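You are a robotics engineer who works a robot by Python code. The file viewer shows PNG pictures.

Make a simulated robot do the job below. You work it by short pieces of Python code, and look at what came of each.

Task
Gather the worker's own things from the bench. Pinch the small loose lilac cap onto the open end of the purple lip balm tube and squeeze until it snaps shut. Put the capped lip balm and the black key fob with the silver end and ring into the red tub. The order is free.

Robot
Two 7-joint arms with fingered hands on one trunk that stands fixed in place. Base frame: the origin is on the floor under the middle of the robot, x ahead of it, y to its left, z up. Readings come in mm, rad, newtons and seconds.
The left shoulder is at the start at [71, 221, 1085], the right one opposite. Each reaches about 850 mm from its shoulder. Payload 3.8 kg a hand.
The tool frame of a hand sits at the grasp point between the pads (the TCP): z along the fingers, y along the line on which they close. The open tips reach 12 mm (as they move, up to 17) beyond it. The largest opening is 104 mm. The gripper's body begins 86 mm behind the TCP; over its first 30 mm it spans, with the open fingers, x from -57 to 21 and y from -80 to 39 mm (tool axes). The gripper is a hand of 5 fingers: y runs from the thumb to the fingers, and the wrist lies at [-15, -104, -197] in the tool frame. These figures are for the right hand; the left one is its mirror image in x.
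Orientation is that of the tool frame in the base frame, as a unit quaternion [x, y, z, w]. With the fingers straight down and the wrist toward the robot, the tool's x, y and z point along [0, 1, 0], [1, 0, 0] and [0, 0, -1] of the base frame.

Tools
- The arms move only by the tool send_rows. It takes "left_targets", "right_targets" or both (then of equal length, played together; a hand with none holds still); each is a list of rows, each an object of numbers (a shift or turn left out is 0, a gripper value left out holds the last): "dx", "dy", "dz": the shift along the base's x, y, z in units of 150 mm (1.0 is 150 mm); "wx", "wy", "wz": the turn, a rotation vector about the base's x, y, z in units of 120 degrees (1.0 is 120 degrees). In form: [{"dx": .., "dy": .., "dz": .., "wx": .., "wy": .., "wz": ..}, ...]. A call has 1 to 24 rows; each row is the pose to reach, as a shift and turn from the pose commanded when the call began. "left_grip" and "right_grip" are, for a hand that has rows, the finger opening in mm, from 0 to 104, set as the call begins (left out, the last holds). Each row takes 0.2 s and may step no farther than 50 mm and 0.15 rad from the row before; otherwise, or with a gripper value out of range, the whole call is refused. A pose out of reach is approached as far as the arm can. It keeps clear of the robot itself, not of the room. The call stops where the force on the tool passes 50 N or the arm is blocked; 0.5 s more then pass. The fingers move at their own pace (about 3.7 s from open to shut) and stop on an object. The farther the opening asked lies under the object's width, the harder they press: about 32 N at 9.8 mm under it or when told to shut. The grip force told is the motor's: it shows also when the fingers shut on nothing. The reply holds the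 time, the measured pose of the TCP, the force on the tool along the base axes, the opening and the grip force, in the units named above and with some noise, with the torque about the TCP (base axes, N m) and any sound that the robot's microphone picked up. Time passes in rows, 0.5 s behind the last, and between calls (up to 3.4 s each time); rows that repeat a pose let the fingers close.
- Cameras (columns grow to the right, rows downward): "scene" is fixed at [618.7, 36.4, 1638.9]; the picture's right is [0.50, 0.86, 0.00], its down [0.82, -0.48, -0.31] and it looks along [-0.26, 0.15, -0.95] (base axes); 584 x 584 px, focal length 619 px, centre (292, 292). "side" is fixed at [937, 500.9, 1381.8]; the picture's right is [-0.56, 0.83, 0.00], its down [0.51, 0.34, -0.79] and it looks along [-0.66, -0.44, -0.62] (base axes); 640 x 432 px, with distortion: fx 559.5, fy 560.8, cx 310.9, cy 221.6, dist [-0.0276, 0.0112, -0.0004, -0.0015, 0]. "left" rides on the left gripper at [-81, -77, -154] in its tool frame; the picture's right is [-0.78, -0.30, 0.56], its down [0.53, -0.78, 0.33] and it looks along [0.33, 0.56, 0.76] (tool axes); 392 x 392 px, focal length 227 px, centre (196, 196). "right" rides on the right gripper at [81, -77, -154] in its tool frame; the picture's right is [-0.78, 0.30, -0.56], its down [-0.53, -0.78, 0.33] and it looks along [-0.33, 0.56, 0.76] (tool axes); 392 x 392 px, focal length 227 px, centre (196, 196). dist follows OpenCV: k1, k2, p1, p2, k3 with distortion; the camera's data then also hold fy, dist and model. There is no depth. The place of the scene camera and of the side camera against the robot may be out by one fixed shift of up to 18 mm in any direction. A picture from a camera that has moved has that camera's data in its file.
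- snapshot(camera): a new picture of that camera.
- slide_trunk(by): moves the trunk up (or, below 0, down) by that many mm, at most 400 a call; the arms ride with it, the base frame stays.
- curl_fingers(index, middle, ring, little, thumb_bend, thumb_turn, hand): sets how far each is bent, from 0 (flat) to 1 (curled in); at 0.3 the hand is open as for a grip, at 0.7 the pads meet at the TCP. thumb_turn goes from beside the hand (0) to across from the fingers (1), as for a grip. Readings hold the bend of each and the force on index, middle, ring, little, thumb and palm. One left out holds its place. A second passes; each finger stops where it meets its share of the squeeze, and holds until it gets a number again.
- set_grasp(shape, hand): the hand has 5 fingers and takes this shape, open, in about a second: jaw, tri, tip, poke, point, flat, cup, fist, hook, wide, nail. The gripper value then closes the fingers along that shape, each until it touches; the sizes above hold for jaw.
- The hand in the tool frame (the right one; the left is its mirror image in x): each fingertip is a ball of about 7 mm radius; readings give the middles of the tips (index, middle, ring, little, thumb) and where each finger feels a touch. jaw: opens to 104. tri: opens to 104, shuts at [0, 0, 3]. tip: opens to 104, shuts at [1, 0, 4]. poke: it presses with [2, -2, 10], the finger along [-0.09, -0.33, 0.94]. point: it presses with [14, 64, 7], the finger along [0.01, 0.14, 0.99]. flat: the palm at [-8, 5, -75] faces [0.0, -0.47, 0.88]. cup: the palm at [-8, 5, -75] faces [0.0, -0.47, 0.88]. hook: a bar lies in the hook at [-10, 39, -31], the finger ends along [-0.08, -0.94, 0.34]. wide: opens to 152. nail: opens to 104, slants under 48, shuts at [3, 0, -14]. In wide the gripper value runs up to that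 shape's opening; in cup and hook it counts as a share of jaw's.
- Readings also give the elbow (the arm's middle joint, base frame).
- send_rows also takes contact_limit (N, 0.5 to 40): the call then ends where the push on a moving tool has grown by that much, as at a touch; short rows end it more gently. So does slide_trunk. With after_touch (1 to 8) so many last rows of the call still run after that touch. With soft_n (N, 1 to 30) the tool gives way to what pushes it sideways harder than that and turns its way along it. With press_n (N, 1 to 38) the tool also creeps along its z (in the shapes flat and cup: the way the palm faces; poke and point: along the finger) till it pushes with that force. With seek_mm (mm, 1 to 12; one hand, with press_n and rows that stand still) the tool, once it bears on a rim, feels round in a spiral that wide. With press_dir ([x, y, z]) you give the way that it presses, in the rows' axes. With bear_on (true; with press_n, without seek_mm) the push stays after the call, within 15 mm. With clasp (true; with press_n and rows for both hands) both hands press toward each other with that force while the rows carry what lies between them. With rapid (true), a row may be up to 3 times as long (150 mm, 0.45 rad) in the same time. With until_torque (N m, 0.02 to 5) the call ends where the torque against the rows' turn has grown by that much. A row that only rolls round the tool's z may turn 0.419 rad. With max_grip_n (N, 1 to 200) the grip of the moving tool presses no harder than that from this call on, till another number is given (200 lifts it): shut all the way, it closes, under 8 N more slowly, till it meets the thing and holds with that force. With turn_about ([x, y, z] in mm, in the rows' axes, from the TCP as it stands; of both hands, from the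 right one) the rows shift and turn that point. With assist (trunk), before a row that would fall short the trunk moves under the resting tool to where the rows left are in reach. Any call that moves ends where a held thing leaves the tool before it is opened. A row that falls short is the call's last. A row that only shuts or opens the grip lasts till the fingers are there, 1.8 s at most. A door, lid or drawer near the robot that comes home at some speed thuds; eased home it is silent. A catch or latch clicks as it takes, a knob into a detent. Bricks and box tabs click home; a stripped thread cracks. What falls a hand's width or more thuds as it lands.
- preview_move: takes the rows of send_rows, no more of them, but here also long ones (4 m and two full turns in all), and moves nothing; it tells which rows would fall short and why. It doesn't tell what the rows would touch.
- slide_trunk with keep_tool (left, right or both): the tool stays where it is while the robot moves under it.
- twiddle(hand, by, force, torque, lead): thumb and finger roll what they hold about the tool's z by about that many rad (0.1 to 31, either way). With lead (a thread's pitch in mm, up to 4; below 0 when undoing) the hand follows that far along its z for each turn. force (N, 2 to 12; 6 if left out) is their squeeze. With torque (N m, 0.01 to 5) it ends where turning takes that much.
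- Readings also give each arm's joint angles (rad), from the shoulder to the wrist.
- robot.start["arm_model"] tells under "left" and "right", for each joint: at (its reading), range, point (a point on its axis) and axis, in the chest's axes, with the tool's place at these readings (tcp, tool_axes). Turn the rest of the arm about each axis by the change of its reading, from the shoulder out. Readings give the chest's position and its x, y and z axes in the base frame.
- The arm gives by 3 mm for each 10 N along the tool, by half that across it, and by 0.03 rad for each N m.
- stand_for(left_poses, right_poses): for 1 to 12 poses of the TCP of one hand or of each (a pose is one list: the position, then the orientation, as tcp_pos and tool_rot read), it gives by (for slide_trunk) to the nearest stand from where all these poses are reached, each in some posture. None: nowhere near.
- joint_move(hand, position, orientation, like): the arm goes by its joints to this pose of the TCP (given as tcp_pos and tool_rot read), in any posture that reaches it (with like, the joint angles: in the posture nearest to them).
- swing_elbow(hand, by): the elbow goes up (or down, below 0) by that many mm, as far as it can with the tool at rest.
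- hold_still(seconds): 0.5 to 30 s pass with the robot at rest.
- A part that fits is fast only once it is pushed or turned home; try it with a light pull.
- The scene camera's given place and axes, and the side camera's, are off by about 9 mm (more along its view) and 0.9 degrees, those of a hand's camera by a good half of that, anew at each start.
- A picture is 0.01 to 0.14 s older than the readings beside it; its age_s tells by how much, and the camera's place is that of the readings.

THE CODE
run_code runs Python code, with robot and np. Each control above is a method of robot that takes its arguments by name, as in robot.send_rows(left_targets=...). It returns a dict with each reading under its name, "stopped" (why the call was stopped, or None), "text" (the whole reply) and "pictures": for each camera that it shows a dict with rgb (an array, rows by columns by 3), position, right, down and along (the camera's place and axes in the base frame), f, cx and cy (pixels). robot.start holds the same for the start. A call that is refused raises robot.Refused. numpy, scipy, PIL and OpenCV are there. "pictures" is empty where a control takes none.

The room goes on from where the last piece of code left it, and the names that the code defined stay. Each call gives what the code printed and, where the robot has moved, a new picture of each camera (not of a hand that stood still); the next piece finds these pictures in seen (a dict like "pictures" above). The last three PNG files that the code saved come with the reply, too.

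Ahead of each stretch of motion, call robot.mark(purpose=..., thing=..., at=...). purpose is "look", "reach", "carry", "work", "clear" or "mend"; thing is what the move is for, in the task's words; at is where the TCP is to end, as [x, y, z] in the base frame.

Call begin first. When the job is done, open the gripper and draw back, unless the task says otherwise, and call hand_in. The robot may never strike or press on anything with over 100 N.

Request:
begin()

```text
The code runs in /workdir/runs/start0.
t: 0.0
left_tcp_pos: [424.2, 285.4, 1037.2]
left_tool_rot: [0.707, 0.707, 0.001, 0.0]
left_contact_force: [-0.2, -0.3, -0.3]
left_ft_torque: [-0.04, 0.0, 0.0]
left_grip_width: 103.6
left_gripper_force: 0.1
left_shape: jaw
left_bend: [0.3, 0.3, 0.3, 0.3, 0.3, 0.97]
left_finger forces: [0.0, 0.1, 0.1, 0.0, 0.0, 0.0]
left_fingertips: [[-5.9, 57.9, 3.4], [11.8, 58.9, 3.4], [27.9, 60.3, 0.1], [42.3, 56.9, -19.3], [-0.3, -58.9, 2.4]]
left_joint angles: [0.885, 0.997, 0.045, 2.334, 1.176, -2.004, 0.668]
left_elbow: [191.1, 468.7, 981.6]
right_tcp_pos: [421.7, -91.8, 1079.0]
right_tool_rot: [0.707, 0.707, 0.0, -0.001]
right_contact_force: [-0.6, -0.1, -0.4]
right_ft_torque: [0.03, 0.01, 0.0]
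right_grip_width: 103.6
right_gripper_force: 0.1
right_shape: jaw
right_bend: [0.3, 0.3, 0.3, 0.3, 0.3, 0.97]
right_finger forces: [0.0, 0.2, 0.1, 0.0, 0.1, 0.0]
right_fingertips: [[5.9, 57.9, 3.4], [-11.4, 58.5, 4.2], [-28.2, 58.4, 0.1], [-42.5, 56.5, -19.1], [0.3, -59.0, 2.4]]
right_joint angles: [1.805, 0.691, -0.922, 2.213, 1.295, -2.011, 1.304]
right_elbow: [310.9, -389.3, 1105.5]
trunk travel left (down, up): [-170.0, 287.0]
chest position: [31.4, 0.6, 1093.1]
chest axes: [[0.9769, 0.0, -0.2137], [0.0, 1.0, -0.0001], [0.2137, 0.0001, 0.9769]]
at 0 s; pictures: scene, right, left, side
```

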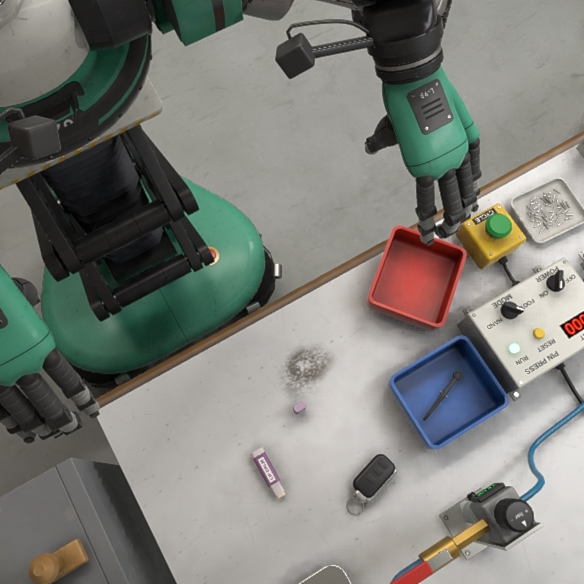

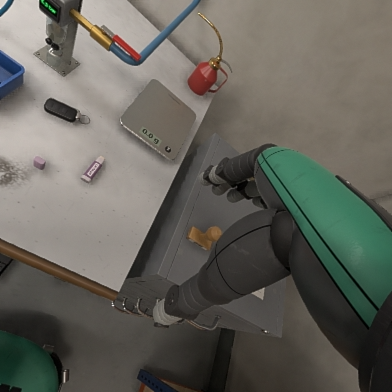

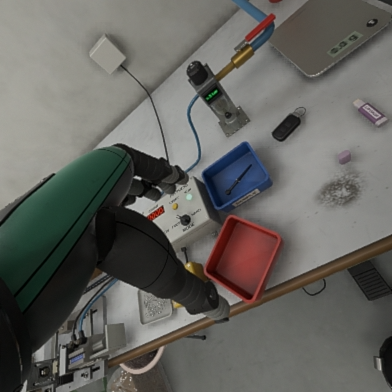

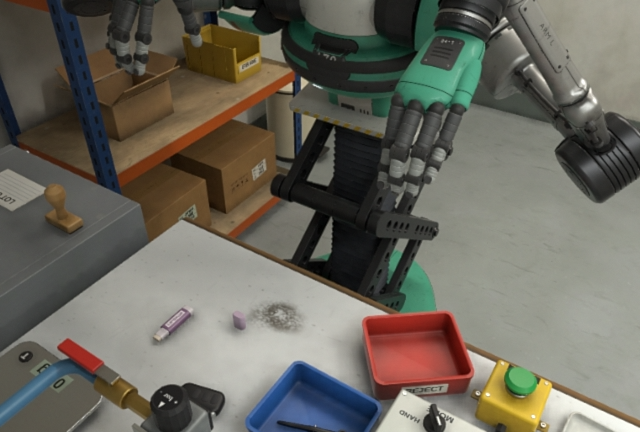

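```python
import numpy as np, cv2, json
from PIL import Image
S=robot.start
print(S.keys())
for k,v in S['pictures'].items():
    print(k,{a:(b if a!='rgb' else b.shape) for a,b in v.items()})
print(S['arm_model'])
def crop(pic,c,r,name,scale=8):
    im=pic['rgb']; x0,y0=int(c[0]-r),int(c[1]-r)
    I=Image.fromarray(im).crop((x0,y0,x0+2*r,y0+2*r)).resize((2*r*scale,2*r*scale),Image.BICUBIC)
    I.save(name); return x0,y0
P=S['pictures']
print(crop(P['scene'],(285,450),60,'a.png'))
print(crop(P['side'],(200,320),60,'b.png'))
print(crop(P['right'],(65,150),60,'c.png'))
```

```text
dict_keys(['stopped', 'text', 't', 'left_tcp_pos', 'left_tool_rot', 'left_contact_force', 'left_ft_torque', 'left_grip_width', 'left_gripper_force', 'left_shape', 'left_bend', 'left_finger forces', 'left_fingertips', 'left_joint angles', 'left_elbow', 'right_tcp_pos', 'right_tool_rot', 'right_contact_force', 'right_ft_torque', 'right_grip_width', 'right_gripper_force', 'right_shape', 'right_bend', 'right_finger forces', 'right_fingertips', 'right_joint angles', 'right_elbow', 'trunk travel left (down, up)', 'chest position', 'chest axes', 'pictures', 'arm_model'])
scene {'position': array([ 618.7,   36.4, 1638.9]), 'right': array([0.5035, 0.864 , 0.    ]), 'down': array([ 0.8227, -0.4795, -0.3055]), 'along': array([-0.264 ,  0.1539, -0.9522]), 'f': 618.9, 'cx': 292.0, 'cy': 292.0, 'age_s': 0.101, 'rgb': (584, 584, 3)}
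right {'position': array([ 343.3,   -9.6, 1233.9]), 'right': array([ 0.2965, -0.7753,  0.5576]), 'down': array([-0.7769, -0.5354, -0.3313]), 'along': array([ 0.5555, -0.335 , -0.7611]), 'f': 227.0, 'cx': 196.0, 'cy': 196.0, 'age_s': 0.089, 'rgb': (392, 392, 3)}
left {'position': array([ 346. ,  204.8, 1191.6]), 'right': array([-0.2962, -0.7764, -0.5565]), 'down': array([-0.7781,  0.5339, -0.3309]), 'along': array([ 0.554 ,  0.335 , -0.7622]), 'f': 227.0, 'cx': 196.0, 'cy': 196.0, 'age_s': 0.1, 'rgb': (392, 392, 3)}
side {'position': array([ 937. ,  500.9, 1381.8]), 'right': array([-0.5563,  0.831 ,  0.    ]), 'down': array([ 0.5112,  0.3422, -0.7884]), 'along': array([-0.6552, -0.4386, -0.6151]), 'f': 559.5, 'cx': 310.9, 'cy': 221.6, 'fy': 560.8, 'dist': array([-0.0276,  0.0112, -0.0004, -0.0015,  0.    ]), 'model': 'radial', 'age_s': 0.109, 'rgb': (432, 640, 3)}
{'left': {'at': [0.88541, 0.99693, 0.04555, 2.33316, 1.17583, -2.00434, 0.66829], 'range': [[-1.15192, 2.96706], [-0.40143, 2.56563], [-2.56563, 2.56563], [0.03491, 2.51327], [-2.86234, 2.86234], [-2.00713, 2.00713], [-3.00197, 3.00197]], 'point': [[39.7, 152.0, 0.2], [39.7, 221.0, 0.2], [76.5, 294.6, -29.9], [180.2, 467.0, -76.5], [216.8, 426.5, 17.9], [249.2, 301.1, 199.5], [290.9, 301.1, 163.7]], 'axis': [[0.0, -1.0, -0.0001], [0.6327, 0.0, 0.7744], [-0.4203, -0.8399, 0.3434], [0.6785, -0.5422, -0.4956], [-0.1454, 0.5622, -0.8141], [-0.4036, -0.785, -0.47], [-0.7587, 0.0, 0.6515]], 'slides': [False, False, False, False, False, False, False], 'tcp': [393.4, 286.1, 29.1], 'tool_axes': [[-0.0001, 1.0, -0.0001], [0.9769, 0.0001, 0.2138], [0.2138, -0.0001, -0.9769]]}, 'right': {'at': [1.80537, 0.69045, -0.92118, 2.2136, 1.29521, -2.0101, 1.30428], 'range': [[-1.15192, 2.96706], [-0.40143, 2.56563], [-2.56563, 2.56563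], [0.03491, 2.51327], [-2.86234, 2.86234], [-2.00713, 2.00713], [-3.00197, 3.00197]], 'point': [[39.7, -152.1, 0.2], [39.7, -221.2, 0.2], [105.4, -276.9, 15.9], [269.1, -389.0, 73.5], [275.5, -301.5, 138.3], [238.2, -106.8, 240.4], [279.9, -106.8, 204.6]], 'axis': [[0.0, -1.0, -0.0001], [0.2328, 0.0001, -0.9725], [0.7498, -0.6368, 0.1794], [-0.5599, -0.4664, 0.6848], [-0.1673, 0.8732, 0.4578], [0.6285, -0.2633, 0.7319], [0.7586, 0.0, -0.6515]], 'slides': [False, False, False, False, False, False, False], 'tcp': [382.4, -91.8, 70.0], 'tool_axes': [[0.0, 1.0, -0.0001], [0.9769, 0.0, 0.2138], [0.2138, 0.0, -0.9769]]}}
(225, 390)
(140, 260)
(5, 90)
at 0 s; pictures: a.png, b.png, c.png
```

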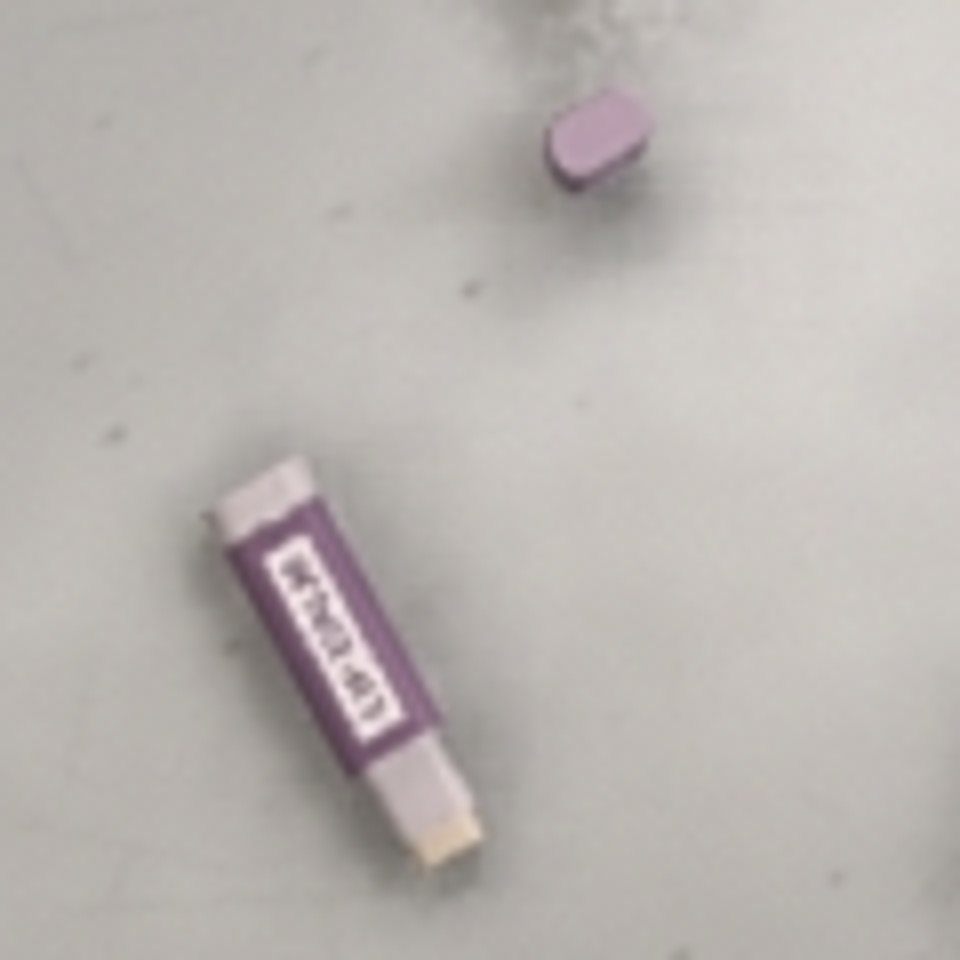

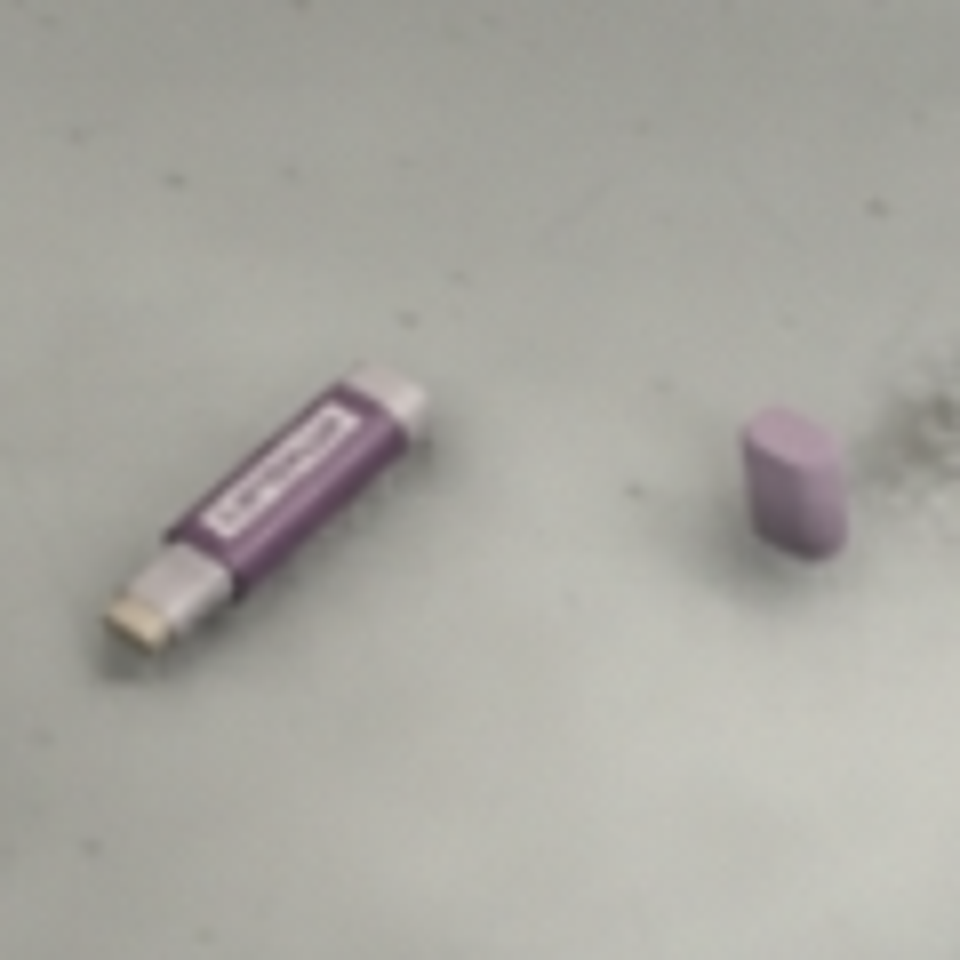

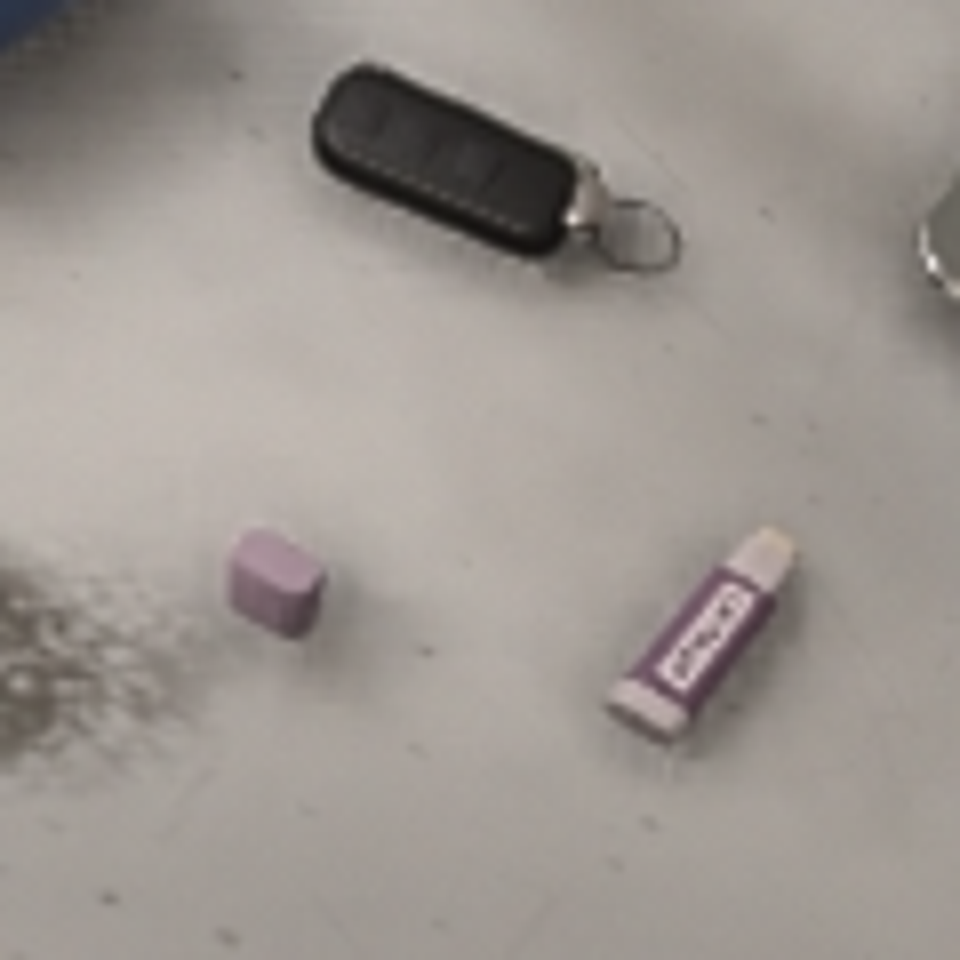

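```python
from scipy.spatial.transform import Rotation as Rot
def snap(cam,n=8):
    ims=[];
    for i in range(n):
        r=robot.snapshot(camera=cam); p=r['pictures'][cam]; ims.append(p['rgb'].astype(np.float32))
    p=dict(p); p['rgbf']=np.mean(ims,0); p['rgb']=np.clip(p['rgbf']+.5,0,255).astype(np.uint8); p['r']={k:v for k,v in r.items() if k!='pictures'}
    return p
A0={c:snap(c) for c in ['scene','side','left','right']}
print(A0['left']['r'])
def full(p,name,s=2):
    I=Image.fromarray(p['rgb']); I.resize((int(I.width*s),int(I.height*s)),Image.BICUBIC).save(name)
full(A0['scene'],'a.png',2); full(A0['left'],'b.png',3); full(A0['right'],'c.png',3)
```

```text
{'stopped': None, 'text': 'taken', 'taken': ''}
at 0 s; pictures: a.png, b.png, c.png
```

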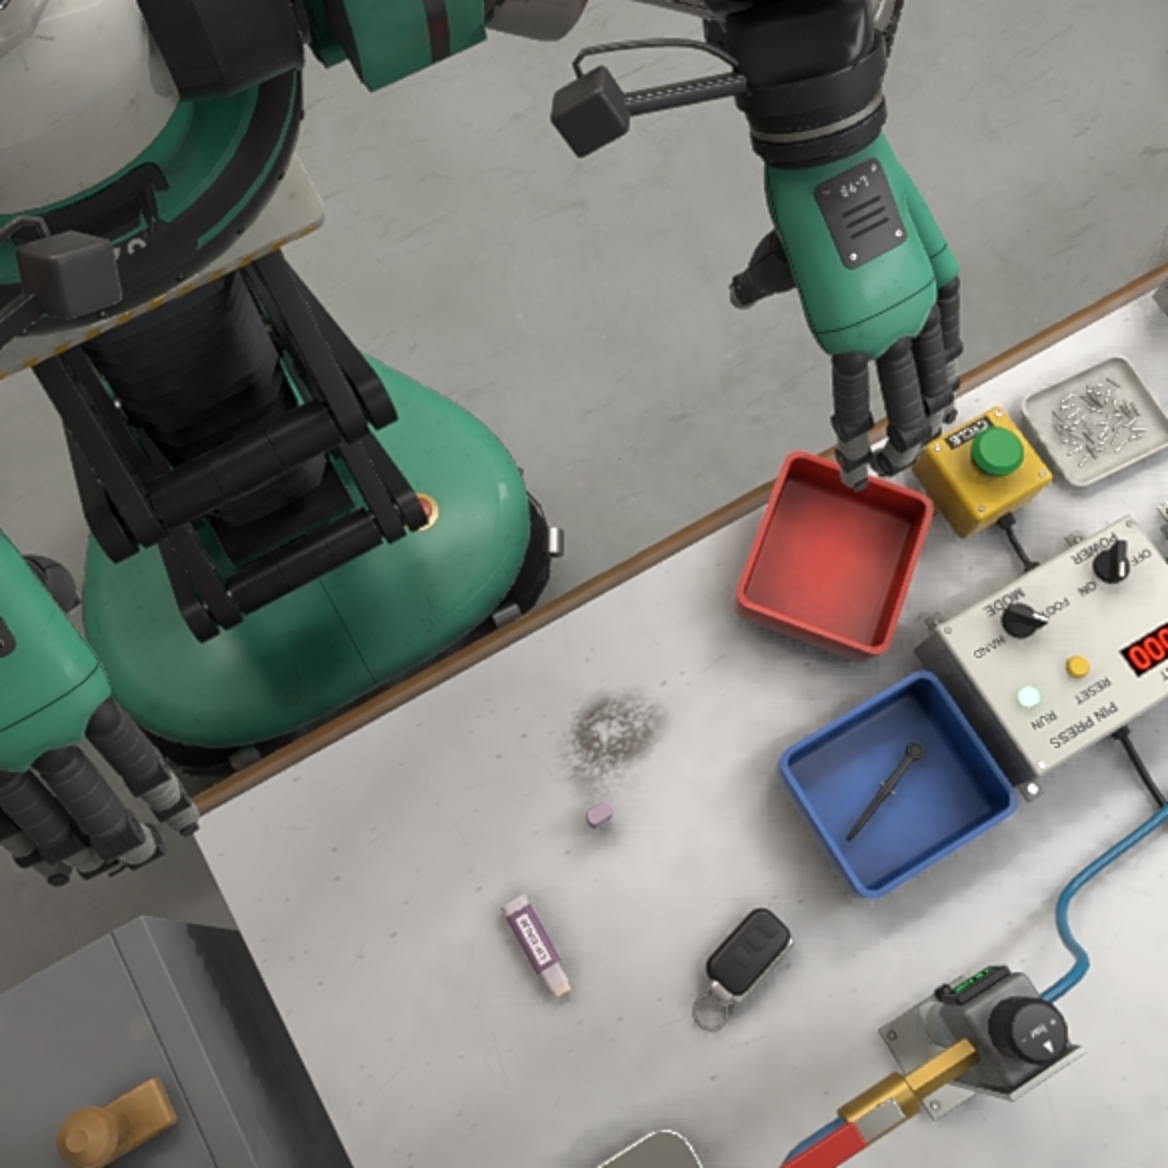

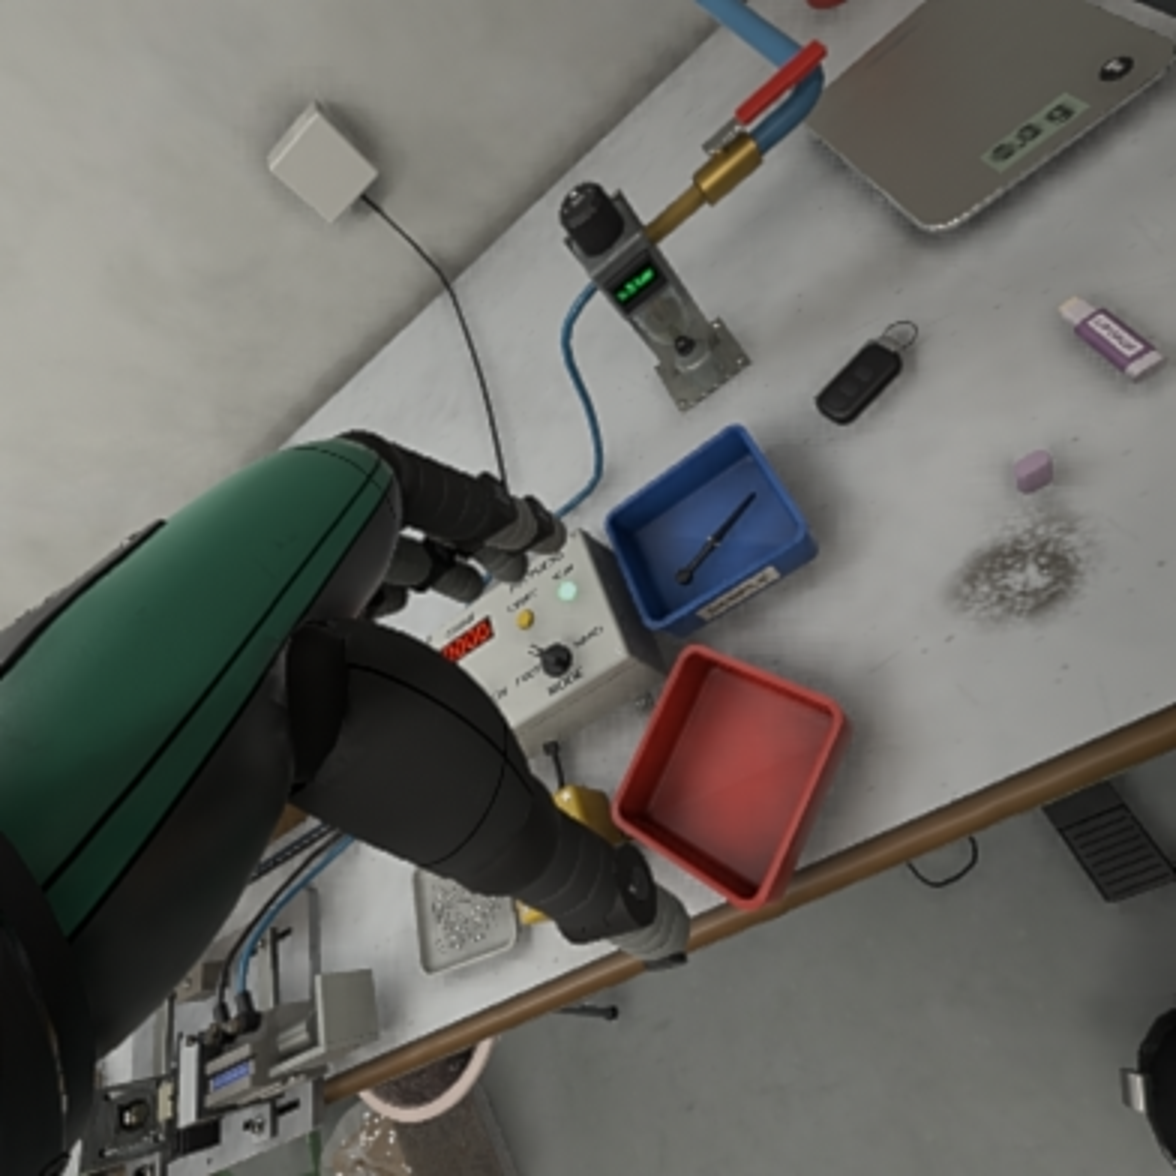

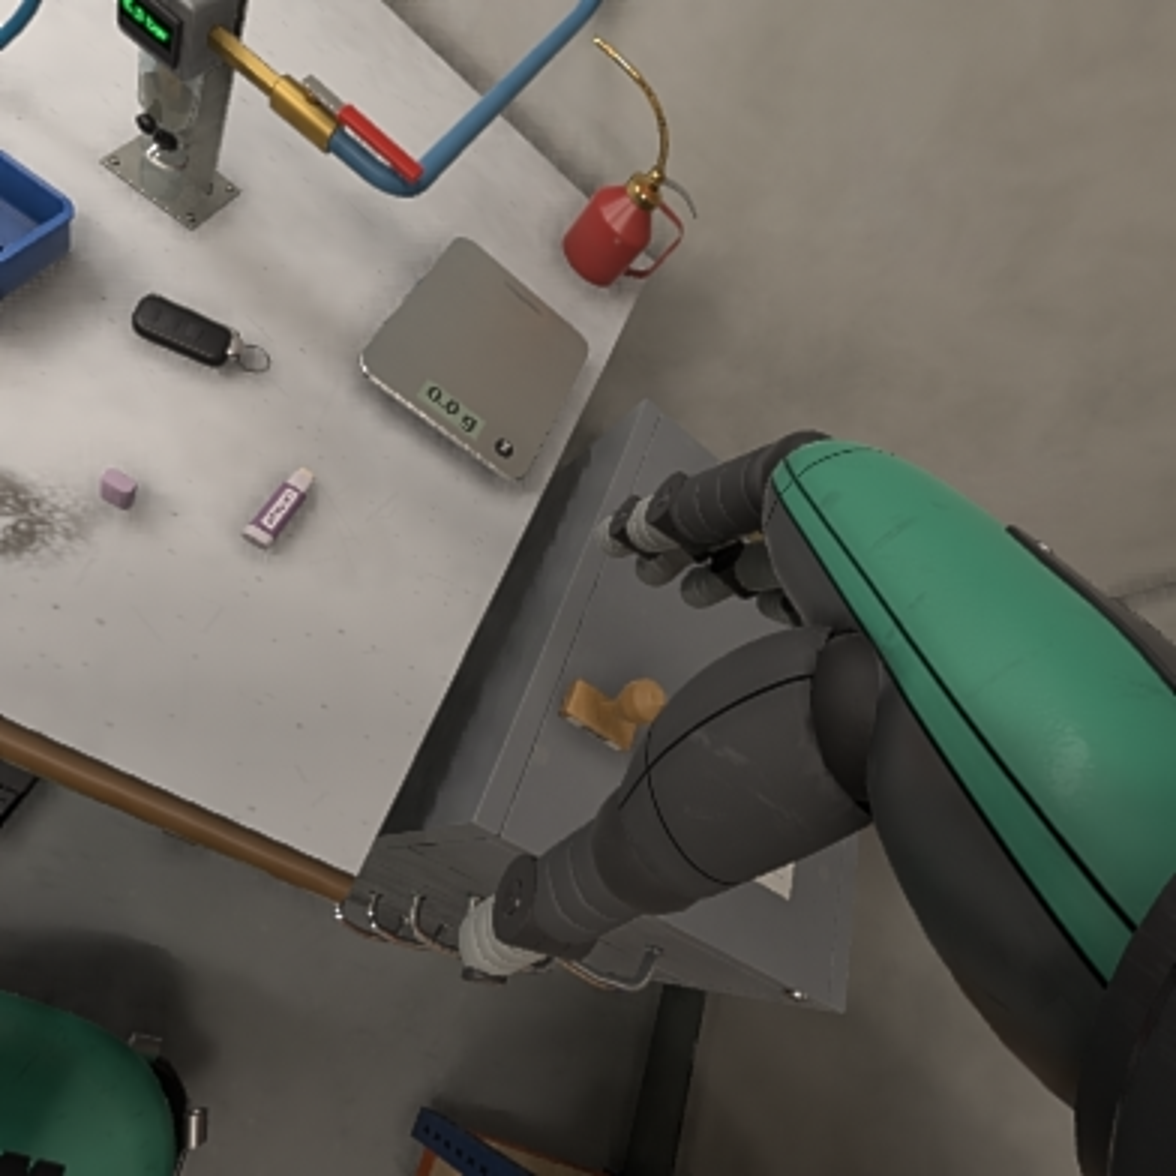

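```python
full(A0['side'],'a.png',2)
print(crop(A0['left'],(332,135),60,'b.png'))
print(crop(A0['right'],(65,150),60,'c.png'))
```

```text
(272, 75)
(5, 90)
at 0 s; pictures: a.png, b.png, c.png
```

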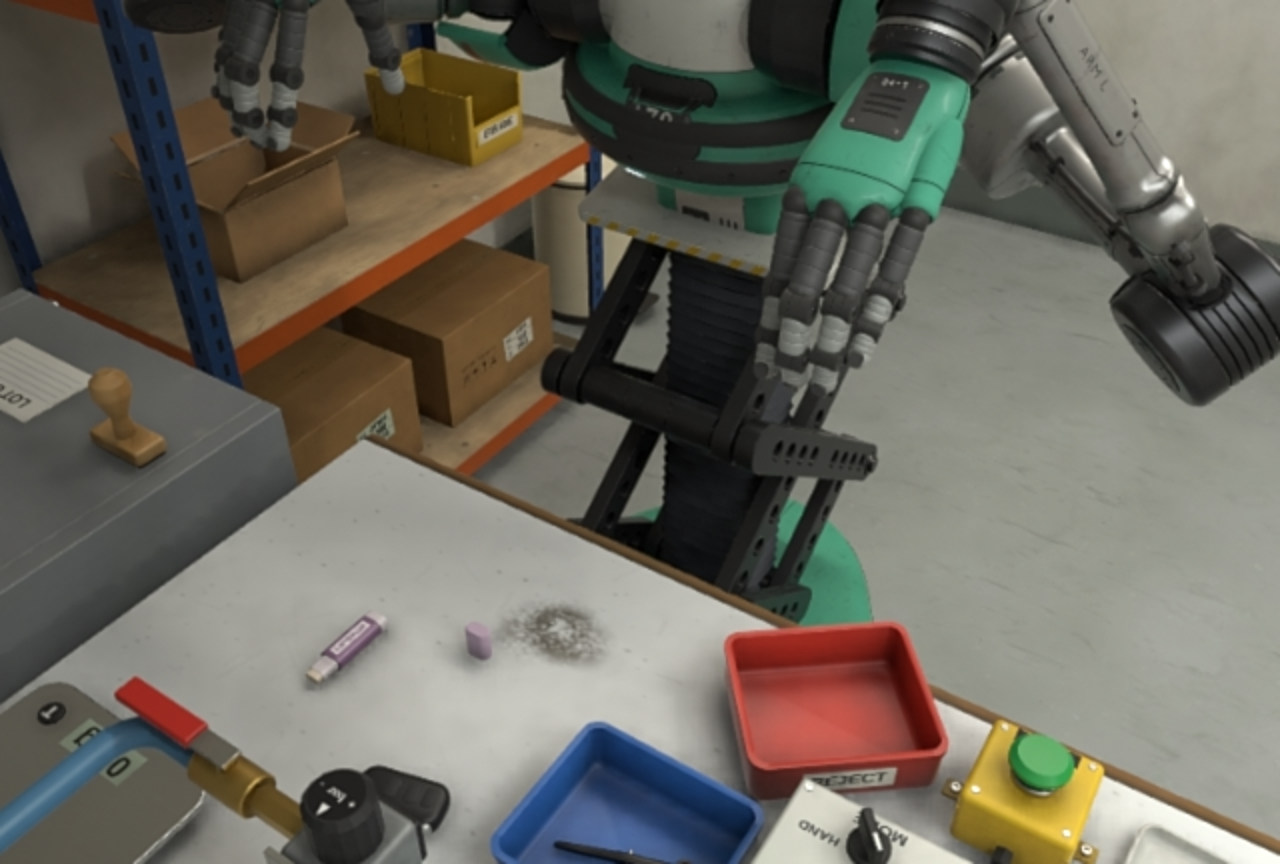

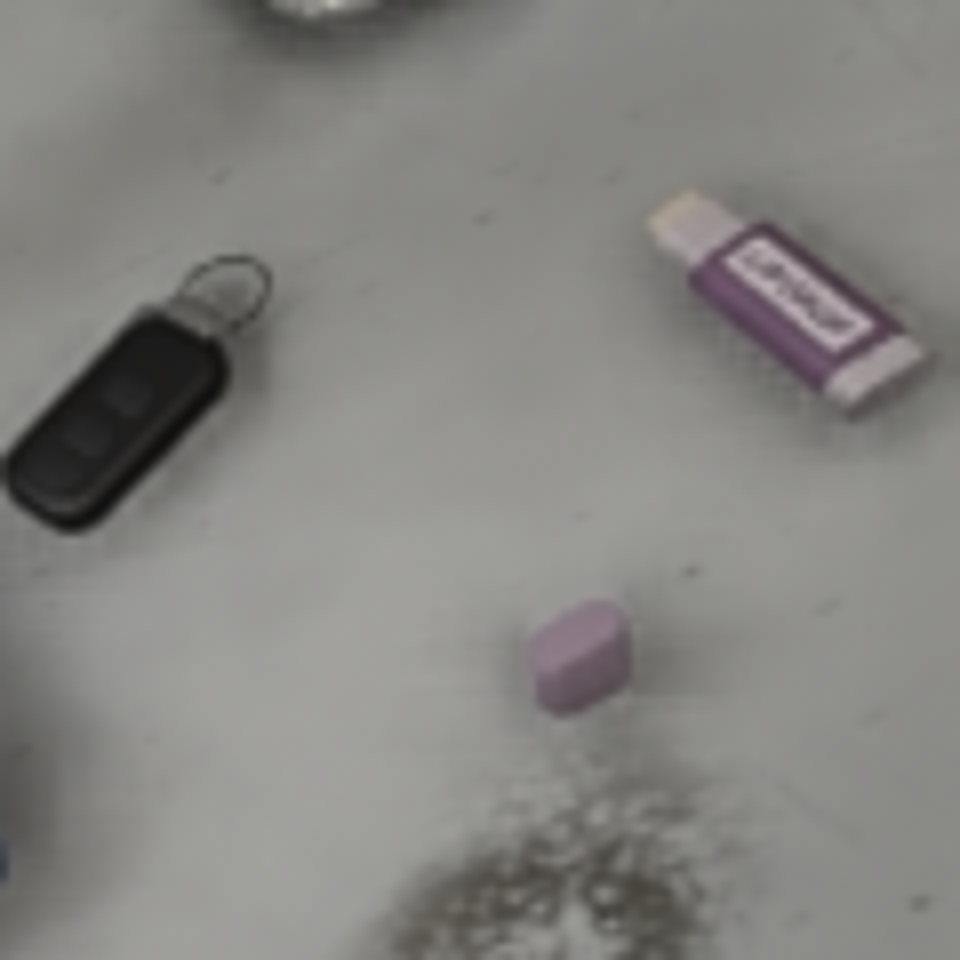

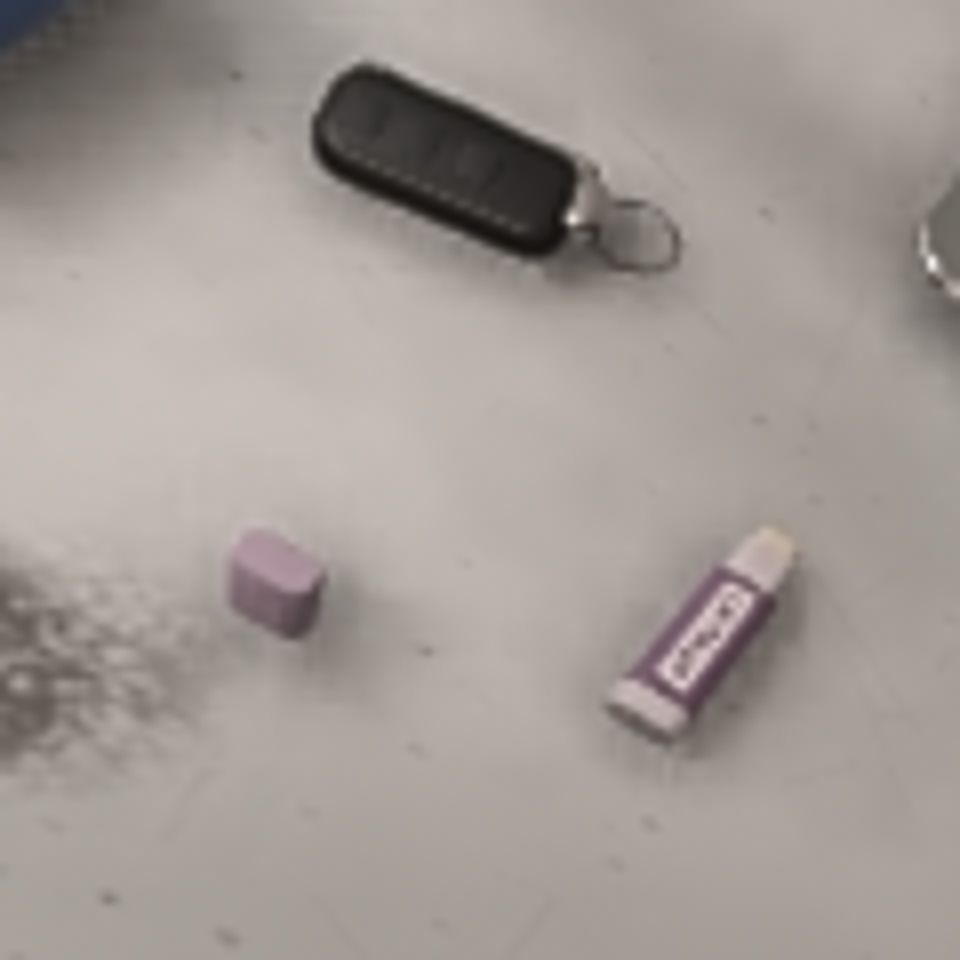

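```python
from scipy.optimize import least_squares
def camR(p):
    M=np.array([p['right'],p['down'],p['along']]).T
    U,_,V=np.linalg.svd(M); return U@V
def proj(p,X):
    X=np.atleast_2d(X).astype(float); q=(X-p['position'])@camR(p)
    x=q[:,0]/q[:,2]; y=q[:,1]/q[:,2]
    if 'dist' in p:
        k1,k2,p1,p2,k3=p['dist']; r2=x*x+y*y; d=1+k1*r2+k2*r2**2+k3*r2**3
        x,y=x*d+2*p1*x*y+p2*(r2+2*x*x), y*d+p1*(r2+2*y*y)+2*p2*x*y
    return np.stack([p['f']*x+p['cx'],p.get('fy',p['f'])*y+p['cy']],1)
def ray(p,uv):
    x=(uv[0]-p['cx'])/p['f']; y=(uv[1]-p['cy'])/p.get('fy',p['f'])
    if 'dist' in p:
        o=cv2.undistortPoints(np.array([[[x,y]]],float),np.eye(3),np.array(p['dist'],float)); x,y=o[0,0]
    d=camR(p)@np.array([x,y,1.]); return d/np.linalg.norm(d)
def onz(p,uv,z):
    d=ray(p,uv); return p['position']+d*(z-p['position'][2])/d[2]
def tri(obs):
    A=np.zeros((3,3));b=np.zeros(3)
    for p,uv in obs:
        d=ray(p,uv); M=np.eye(3)-np.outer(d,d); A+=M; b+=M@p['position']
    X=np.linalg.solve(A,b)
    return X,[np.round(proj(p,X)[0]-uv,1) for p,uv in obs]
def cc(o,x,y,s=8): return np.array([o[0]+x/s,o[1]+y/s])
osc,osd,ort,olf=(225,390),(140,260),(5,90),(272,75)
F={'captop':dict(scene=cc(osc,600,133),side=cc(osd,790,437),right=cc(ort,279,560),left=cc(olf,579,636)),
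 'label':dict(scene=cc(osc,335,637),side=cc(osd,282,470),right=cc(ort,706,638),left=cc(olf,797,295)),
 'speck1':dict(scene=cc(osc,470,290),side=cc(osd,634,490),right=cc(ort,427,651),left=cc(olf,691,571)),
 'speck2':dict(scene=cc(osc,115,435),side=cc(osd,407,319),right=cc(ort,651,824)),
 'corner':dict(side=np.array([363/2,440/2]),right=np.array([356/3,877/3]))}
for k,v in F.items():
    print(k,tri([(A0[c],uv) for c,uv in v.items()]))
    if 'left' in v: print('   hands',tri([(A0[c],v[c]) for c in ['left','right']]),'  fixed',tri([(A0[c],v[c]) for c in ['scene','side']]))
```

```text
captop (array([535.18332722, 104.32728791, 785.50264944]), [array([4.2, 2.2]), array([-1.6, -3.1]), array([0.2, 1.9]), array([-0.5,  1.9])])
   hands (array([533.71084784, 104.1869839 , 794.7780668 ]), [array([-0.2, -0.2]), array([-0.1,  0.2])])   fixed (array([528.8972065 , 101.51081707, 771.91503567]), [array([-0.1,  0.5]), array([ 0.4, -0.1])])
label (array([583.6163768 ,  24.70922652, 771.65397971]), [array([4.5, 1.9]), array([-0.8, -2.8]), array([0.6, 1.4]), array([0.2, 1.7])])
   hands (array([581.36942599,  26.65904889, 780.28692343]), [array([0.1, 0.1]), array([ 0.1, -0.1])])   fixed (array([578.59781037,  19.91135527, 758.47824942]), [array([-0.1,  0.7]), array([ 0.6, -0.2])])
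speck1 (array([545.17231573,  73.59054861, 761.76412953]), [array([4.7, 2.2]), array([-1.2, -3.1]), array([0.5, 1.6]), array([0.1, 1.9])])
   hands (array([543.76872124,  74.51336233, 771.07371526]), [array([0.1, 0.1]), array([ 0.1, -0.1])])   fixed (array([538.64987094,  69.43707266, 746.88173457]), [array([-0.1,  0.6]), array([ 0.6, -0.2])])
speck2 (array([534.82750066,   8.73222653, 758.70280943]), [array([4.8, 1.8]), array([-0. , -2.1]), array([0.3, 2.4])])
corner (array([ 398.72344709, -140.99578333,  757.5263921 ]), [array([0.9, 0.2]), array([ 0.9, -0.2])])
at 0 s; pictures: none, as the robot has not moved
```

```python
def ortho(p,z,x0=380,x1=780,y0=-160,y1=340,s=2):
    xs=np.arange(x1,x0,-1/s); ys=np.arange(y1,y0,-1/s)
    Y,X=np.meshgrid(ys,xs); uv=proj(p,np.stack([X.ravel(),Y.ravel(),np.full(X.size,z)],1))-0.5
    im=p.get('rgbf',p['rgb']).astype(np.float32)
    return cv2.remap(im,uv[:,0].reshape(X.shape).astype(np.float32),uv[:,1].reshape(X.shape).astype(np.float32),cv2.INTER_CUBIC)
def hp(im,s=8):
    g=im.mean(2); b=cv2.GaussianBlur(g,(0,0),s); return (g-b)/(b+5)
O={c:ortho(A0[c],z) for c,z in [('scene',747),('side',747),('left',771),('right',771)]}
M=np.vstack([np.hstack([O['scene'],O['side']]),np.hstack([O['left'],O['right']])])
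Image.fromarray(np.clip(M,0,255).astype(np.uint8)).save('a.png')
Image.fromarray(np.clip(160+hp(M)*1500,0,255).astype(np.uint8)).save('b.png')
```

```text
at 0 s; pictures: a.png, b.png
```

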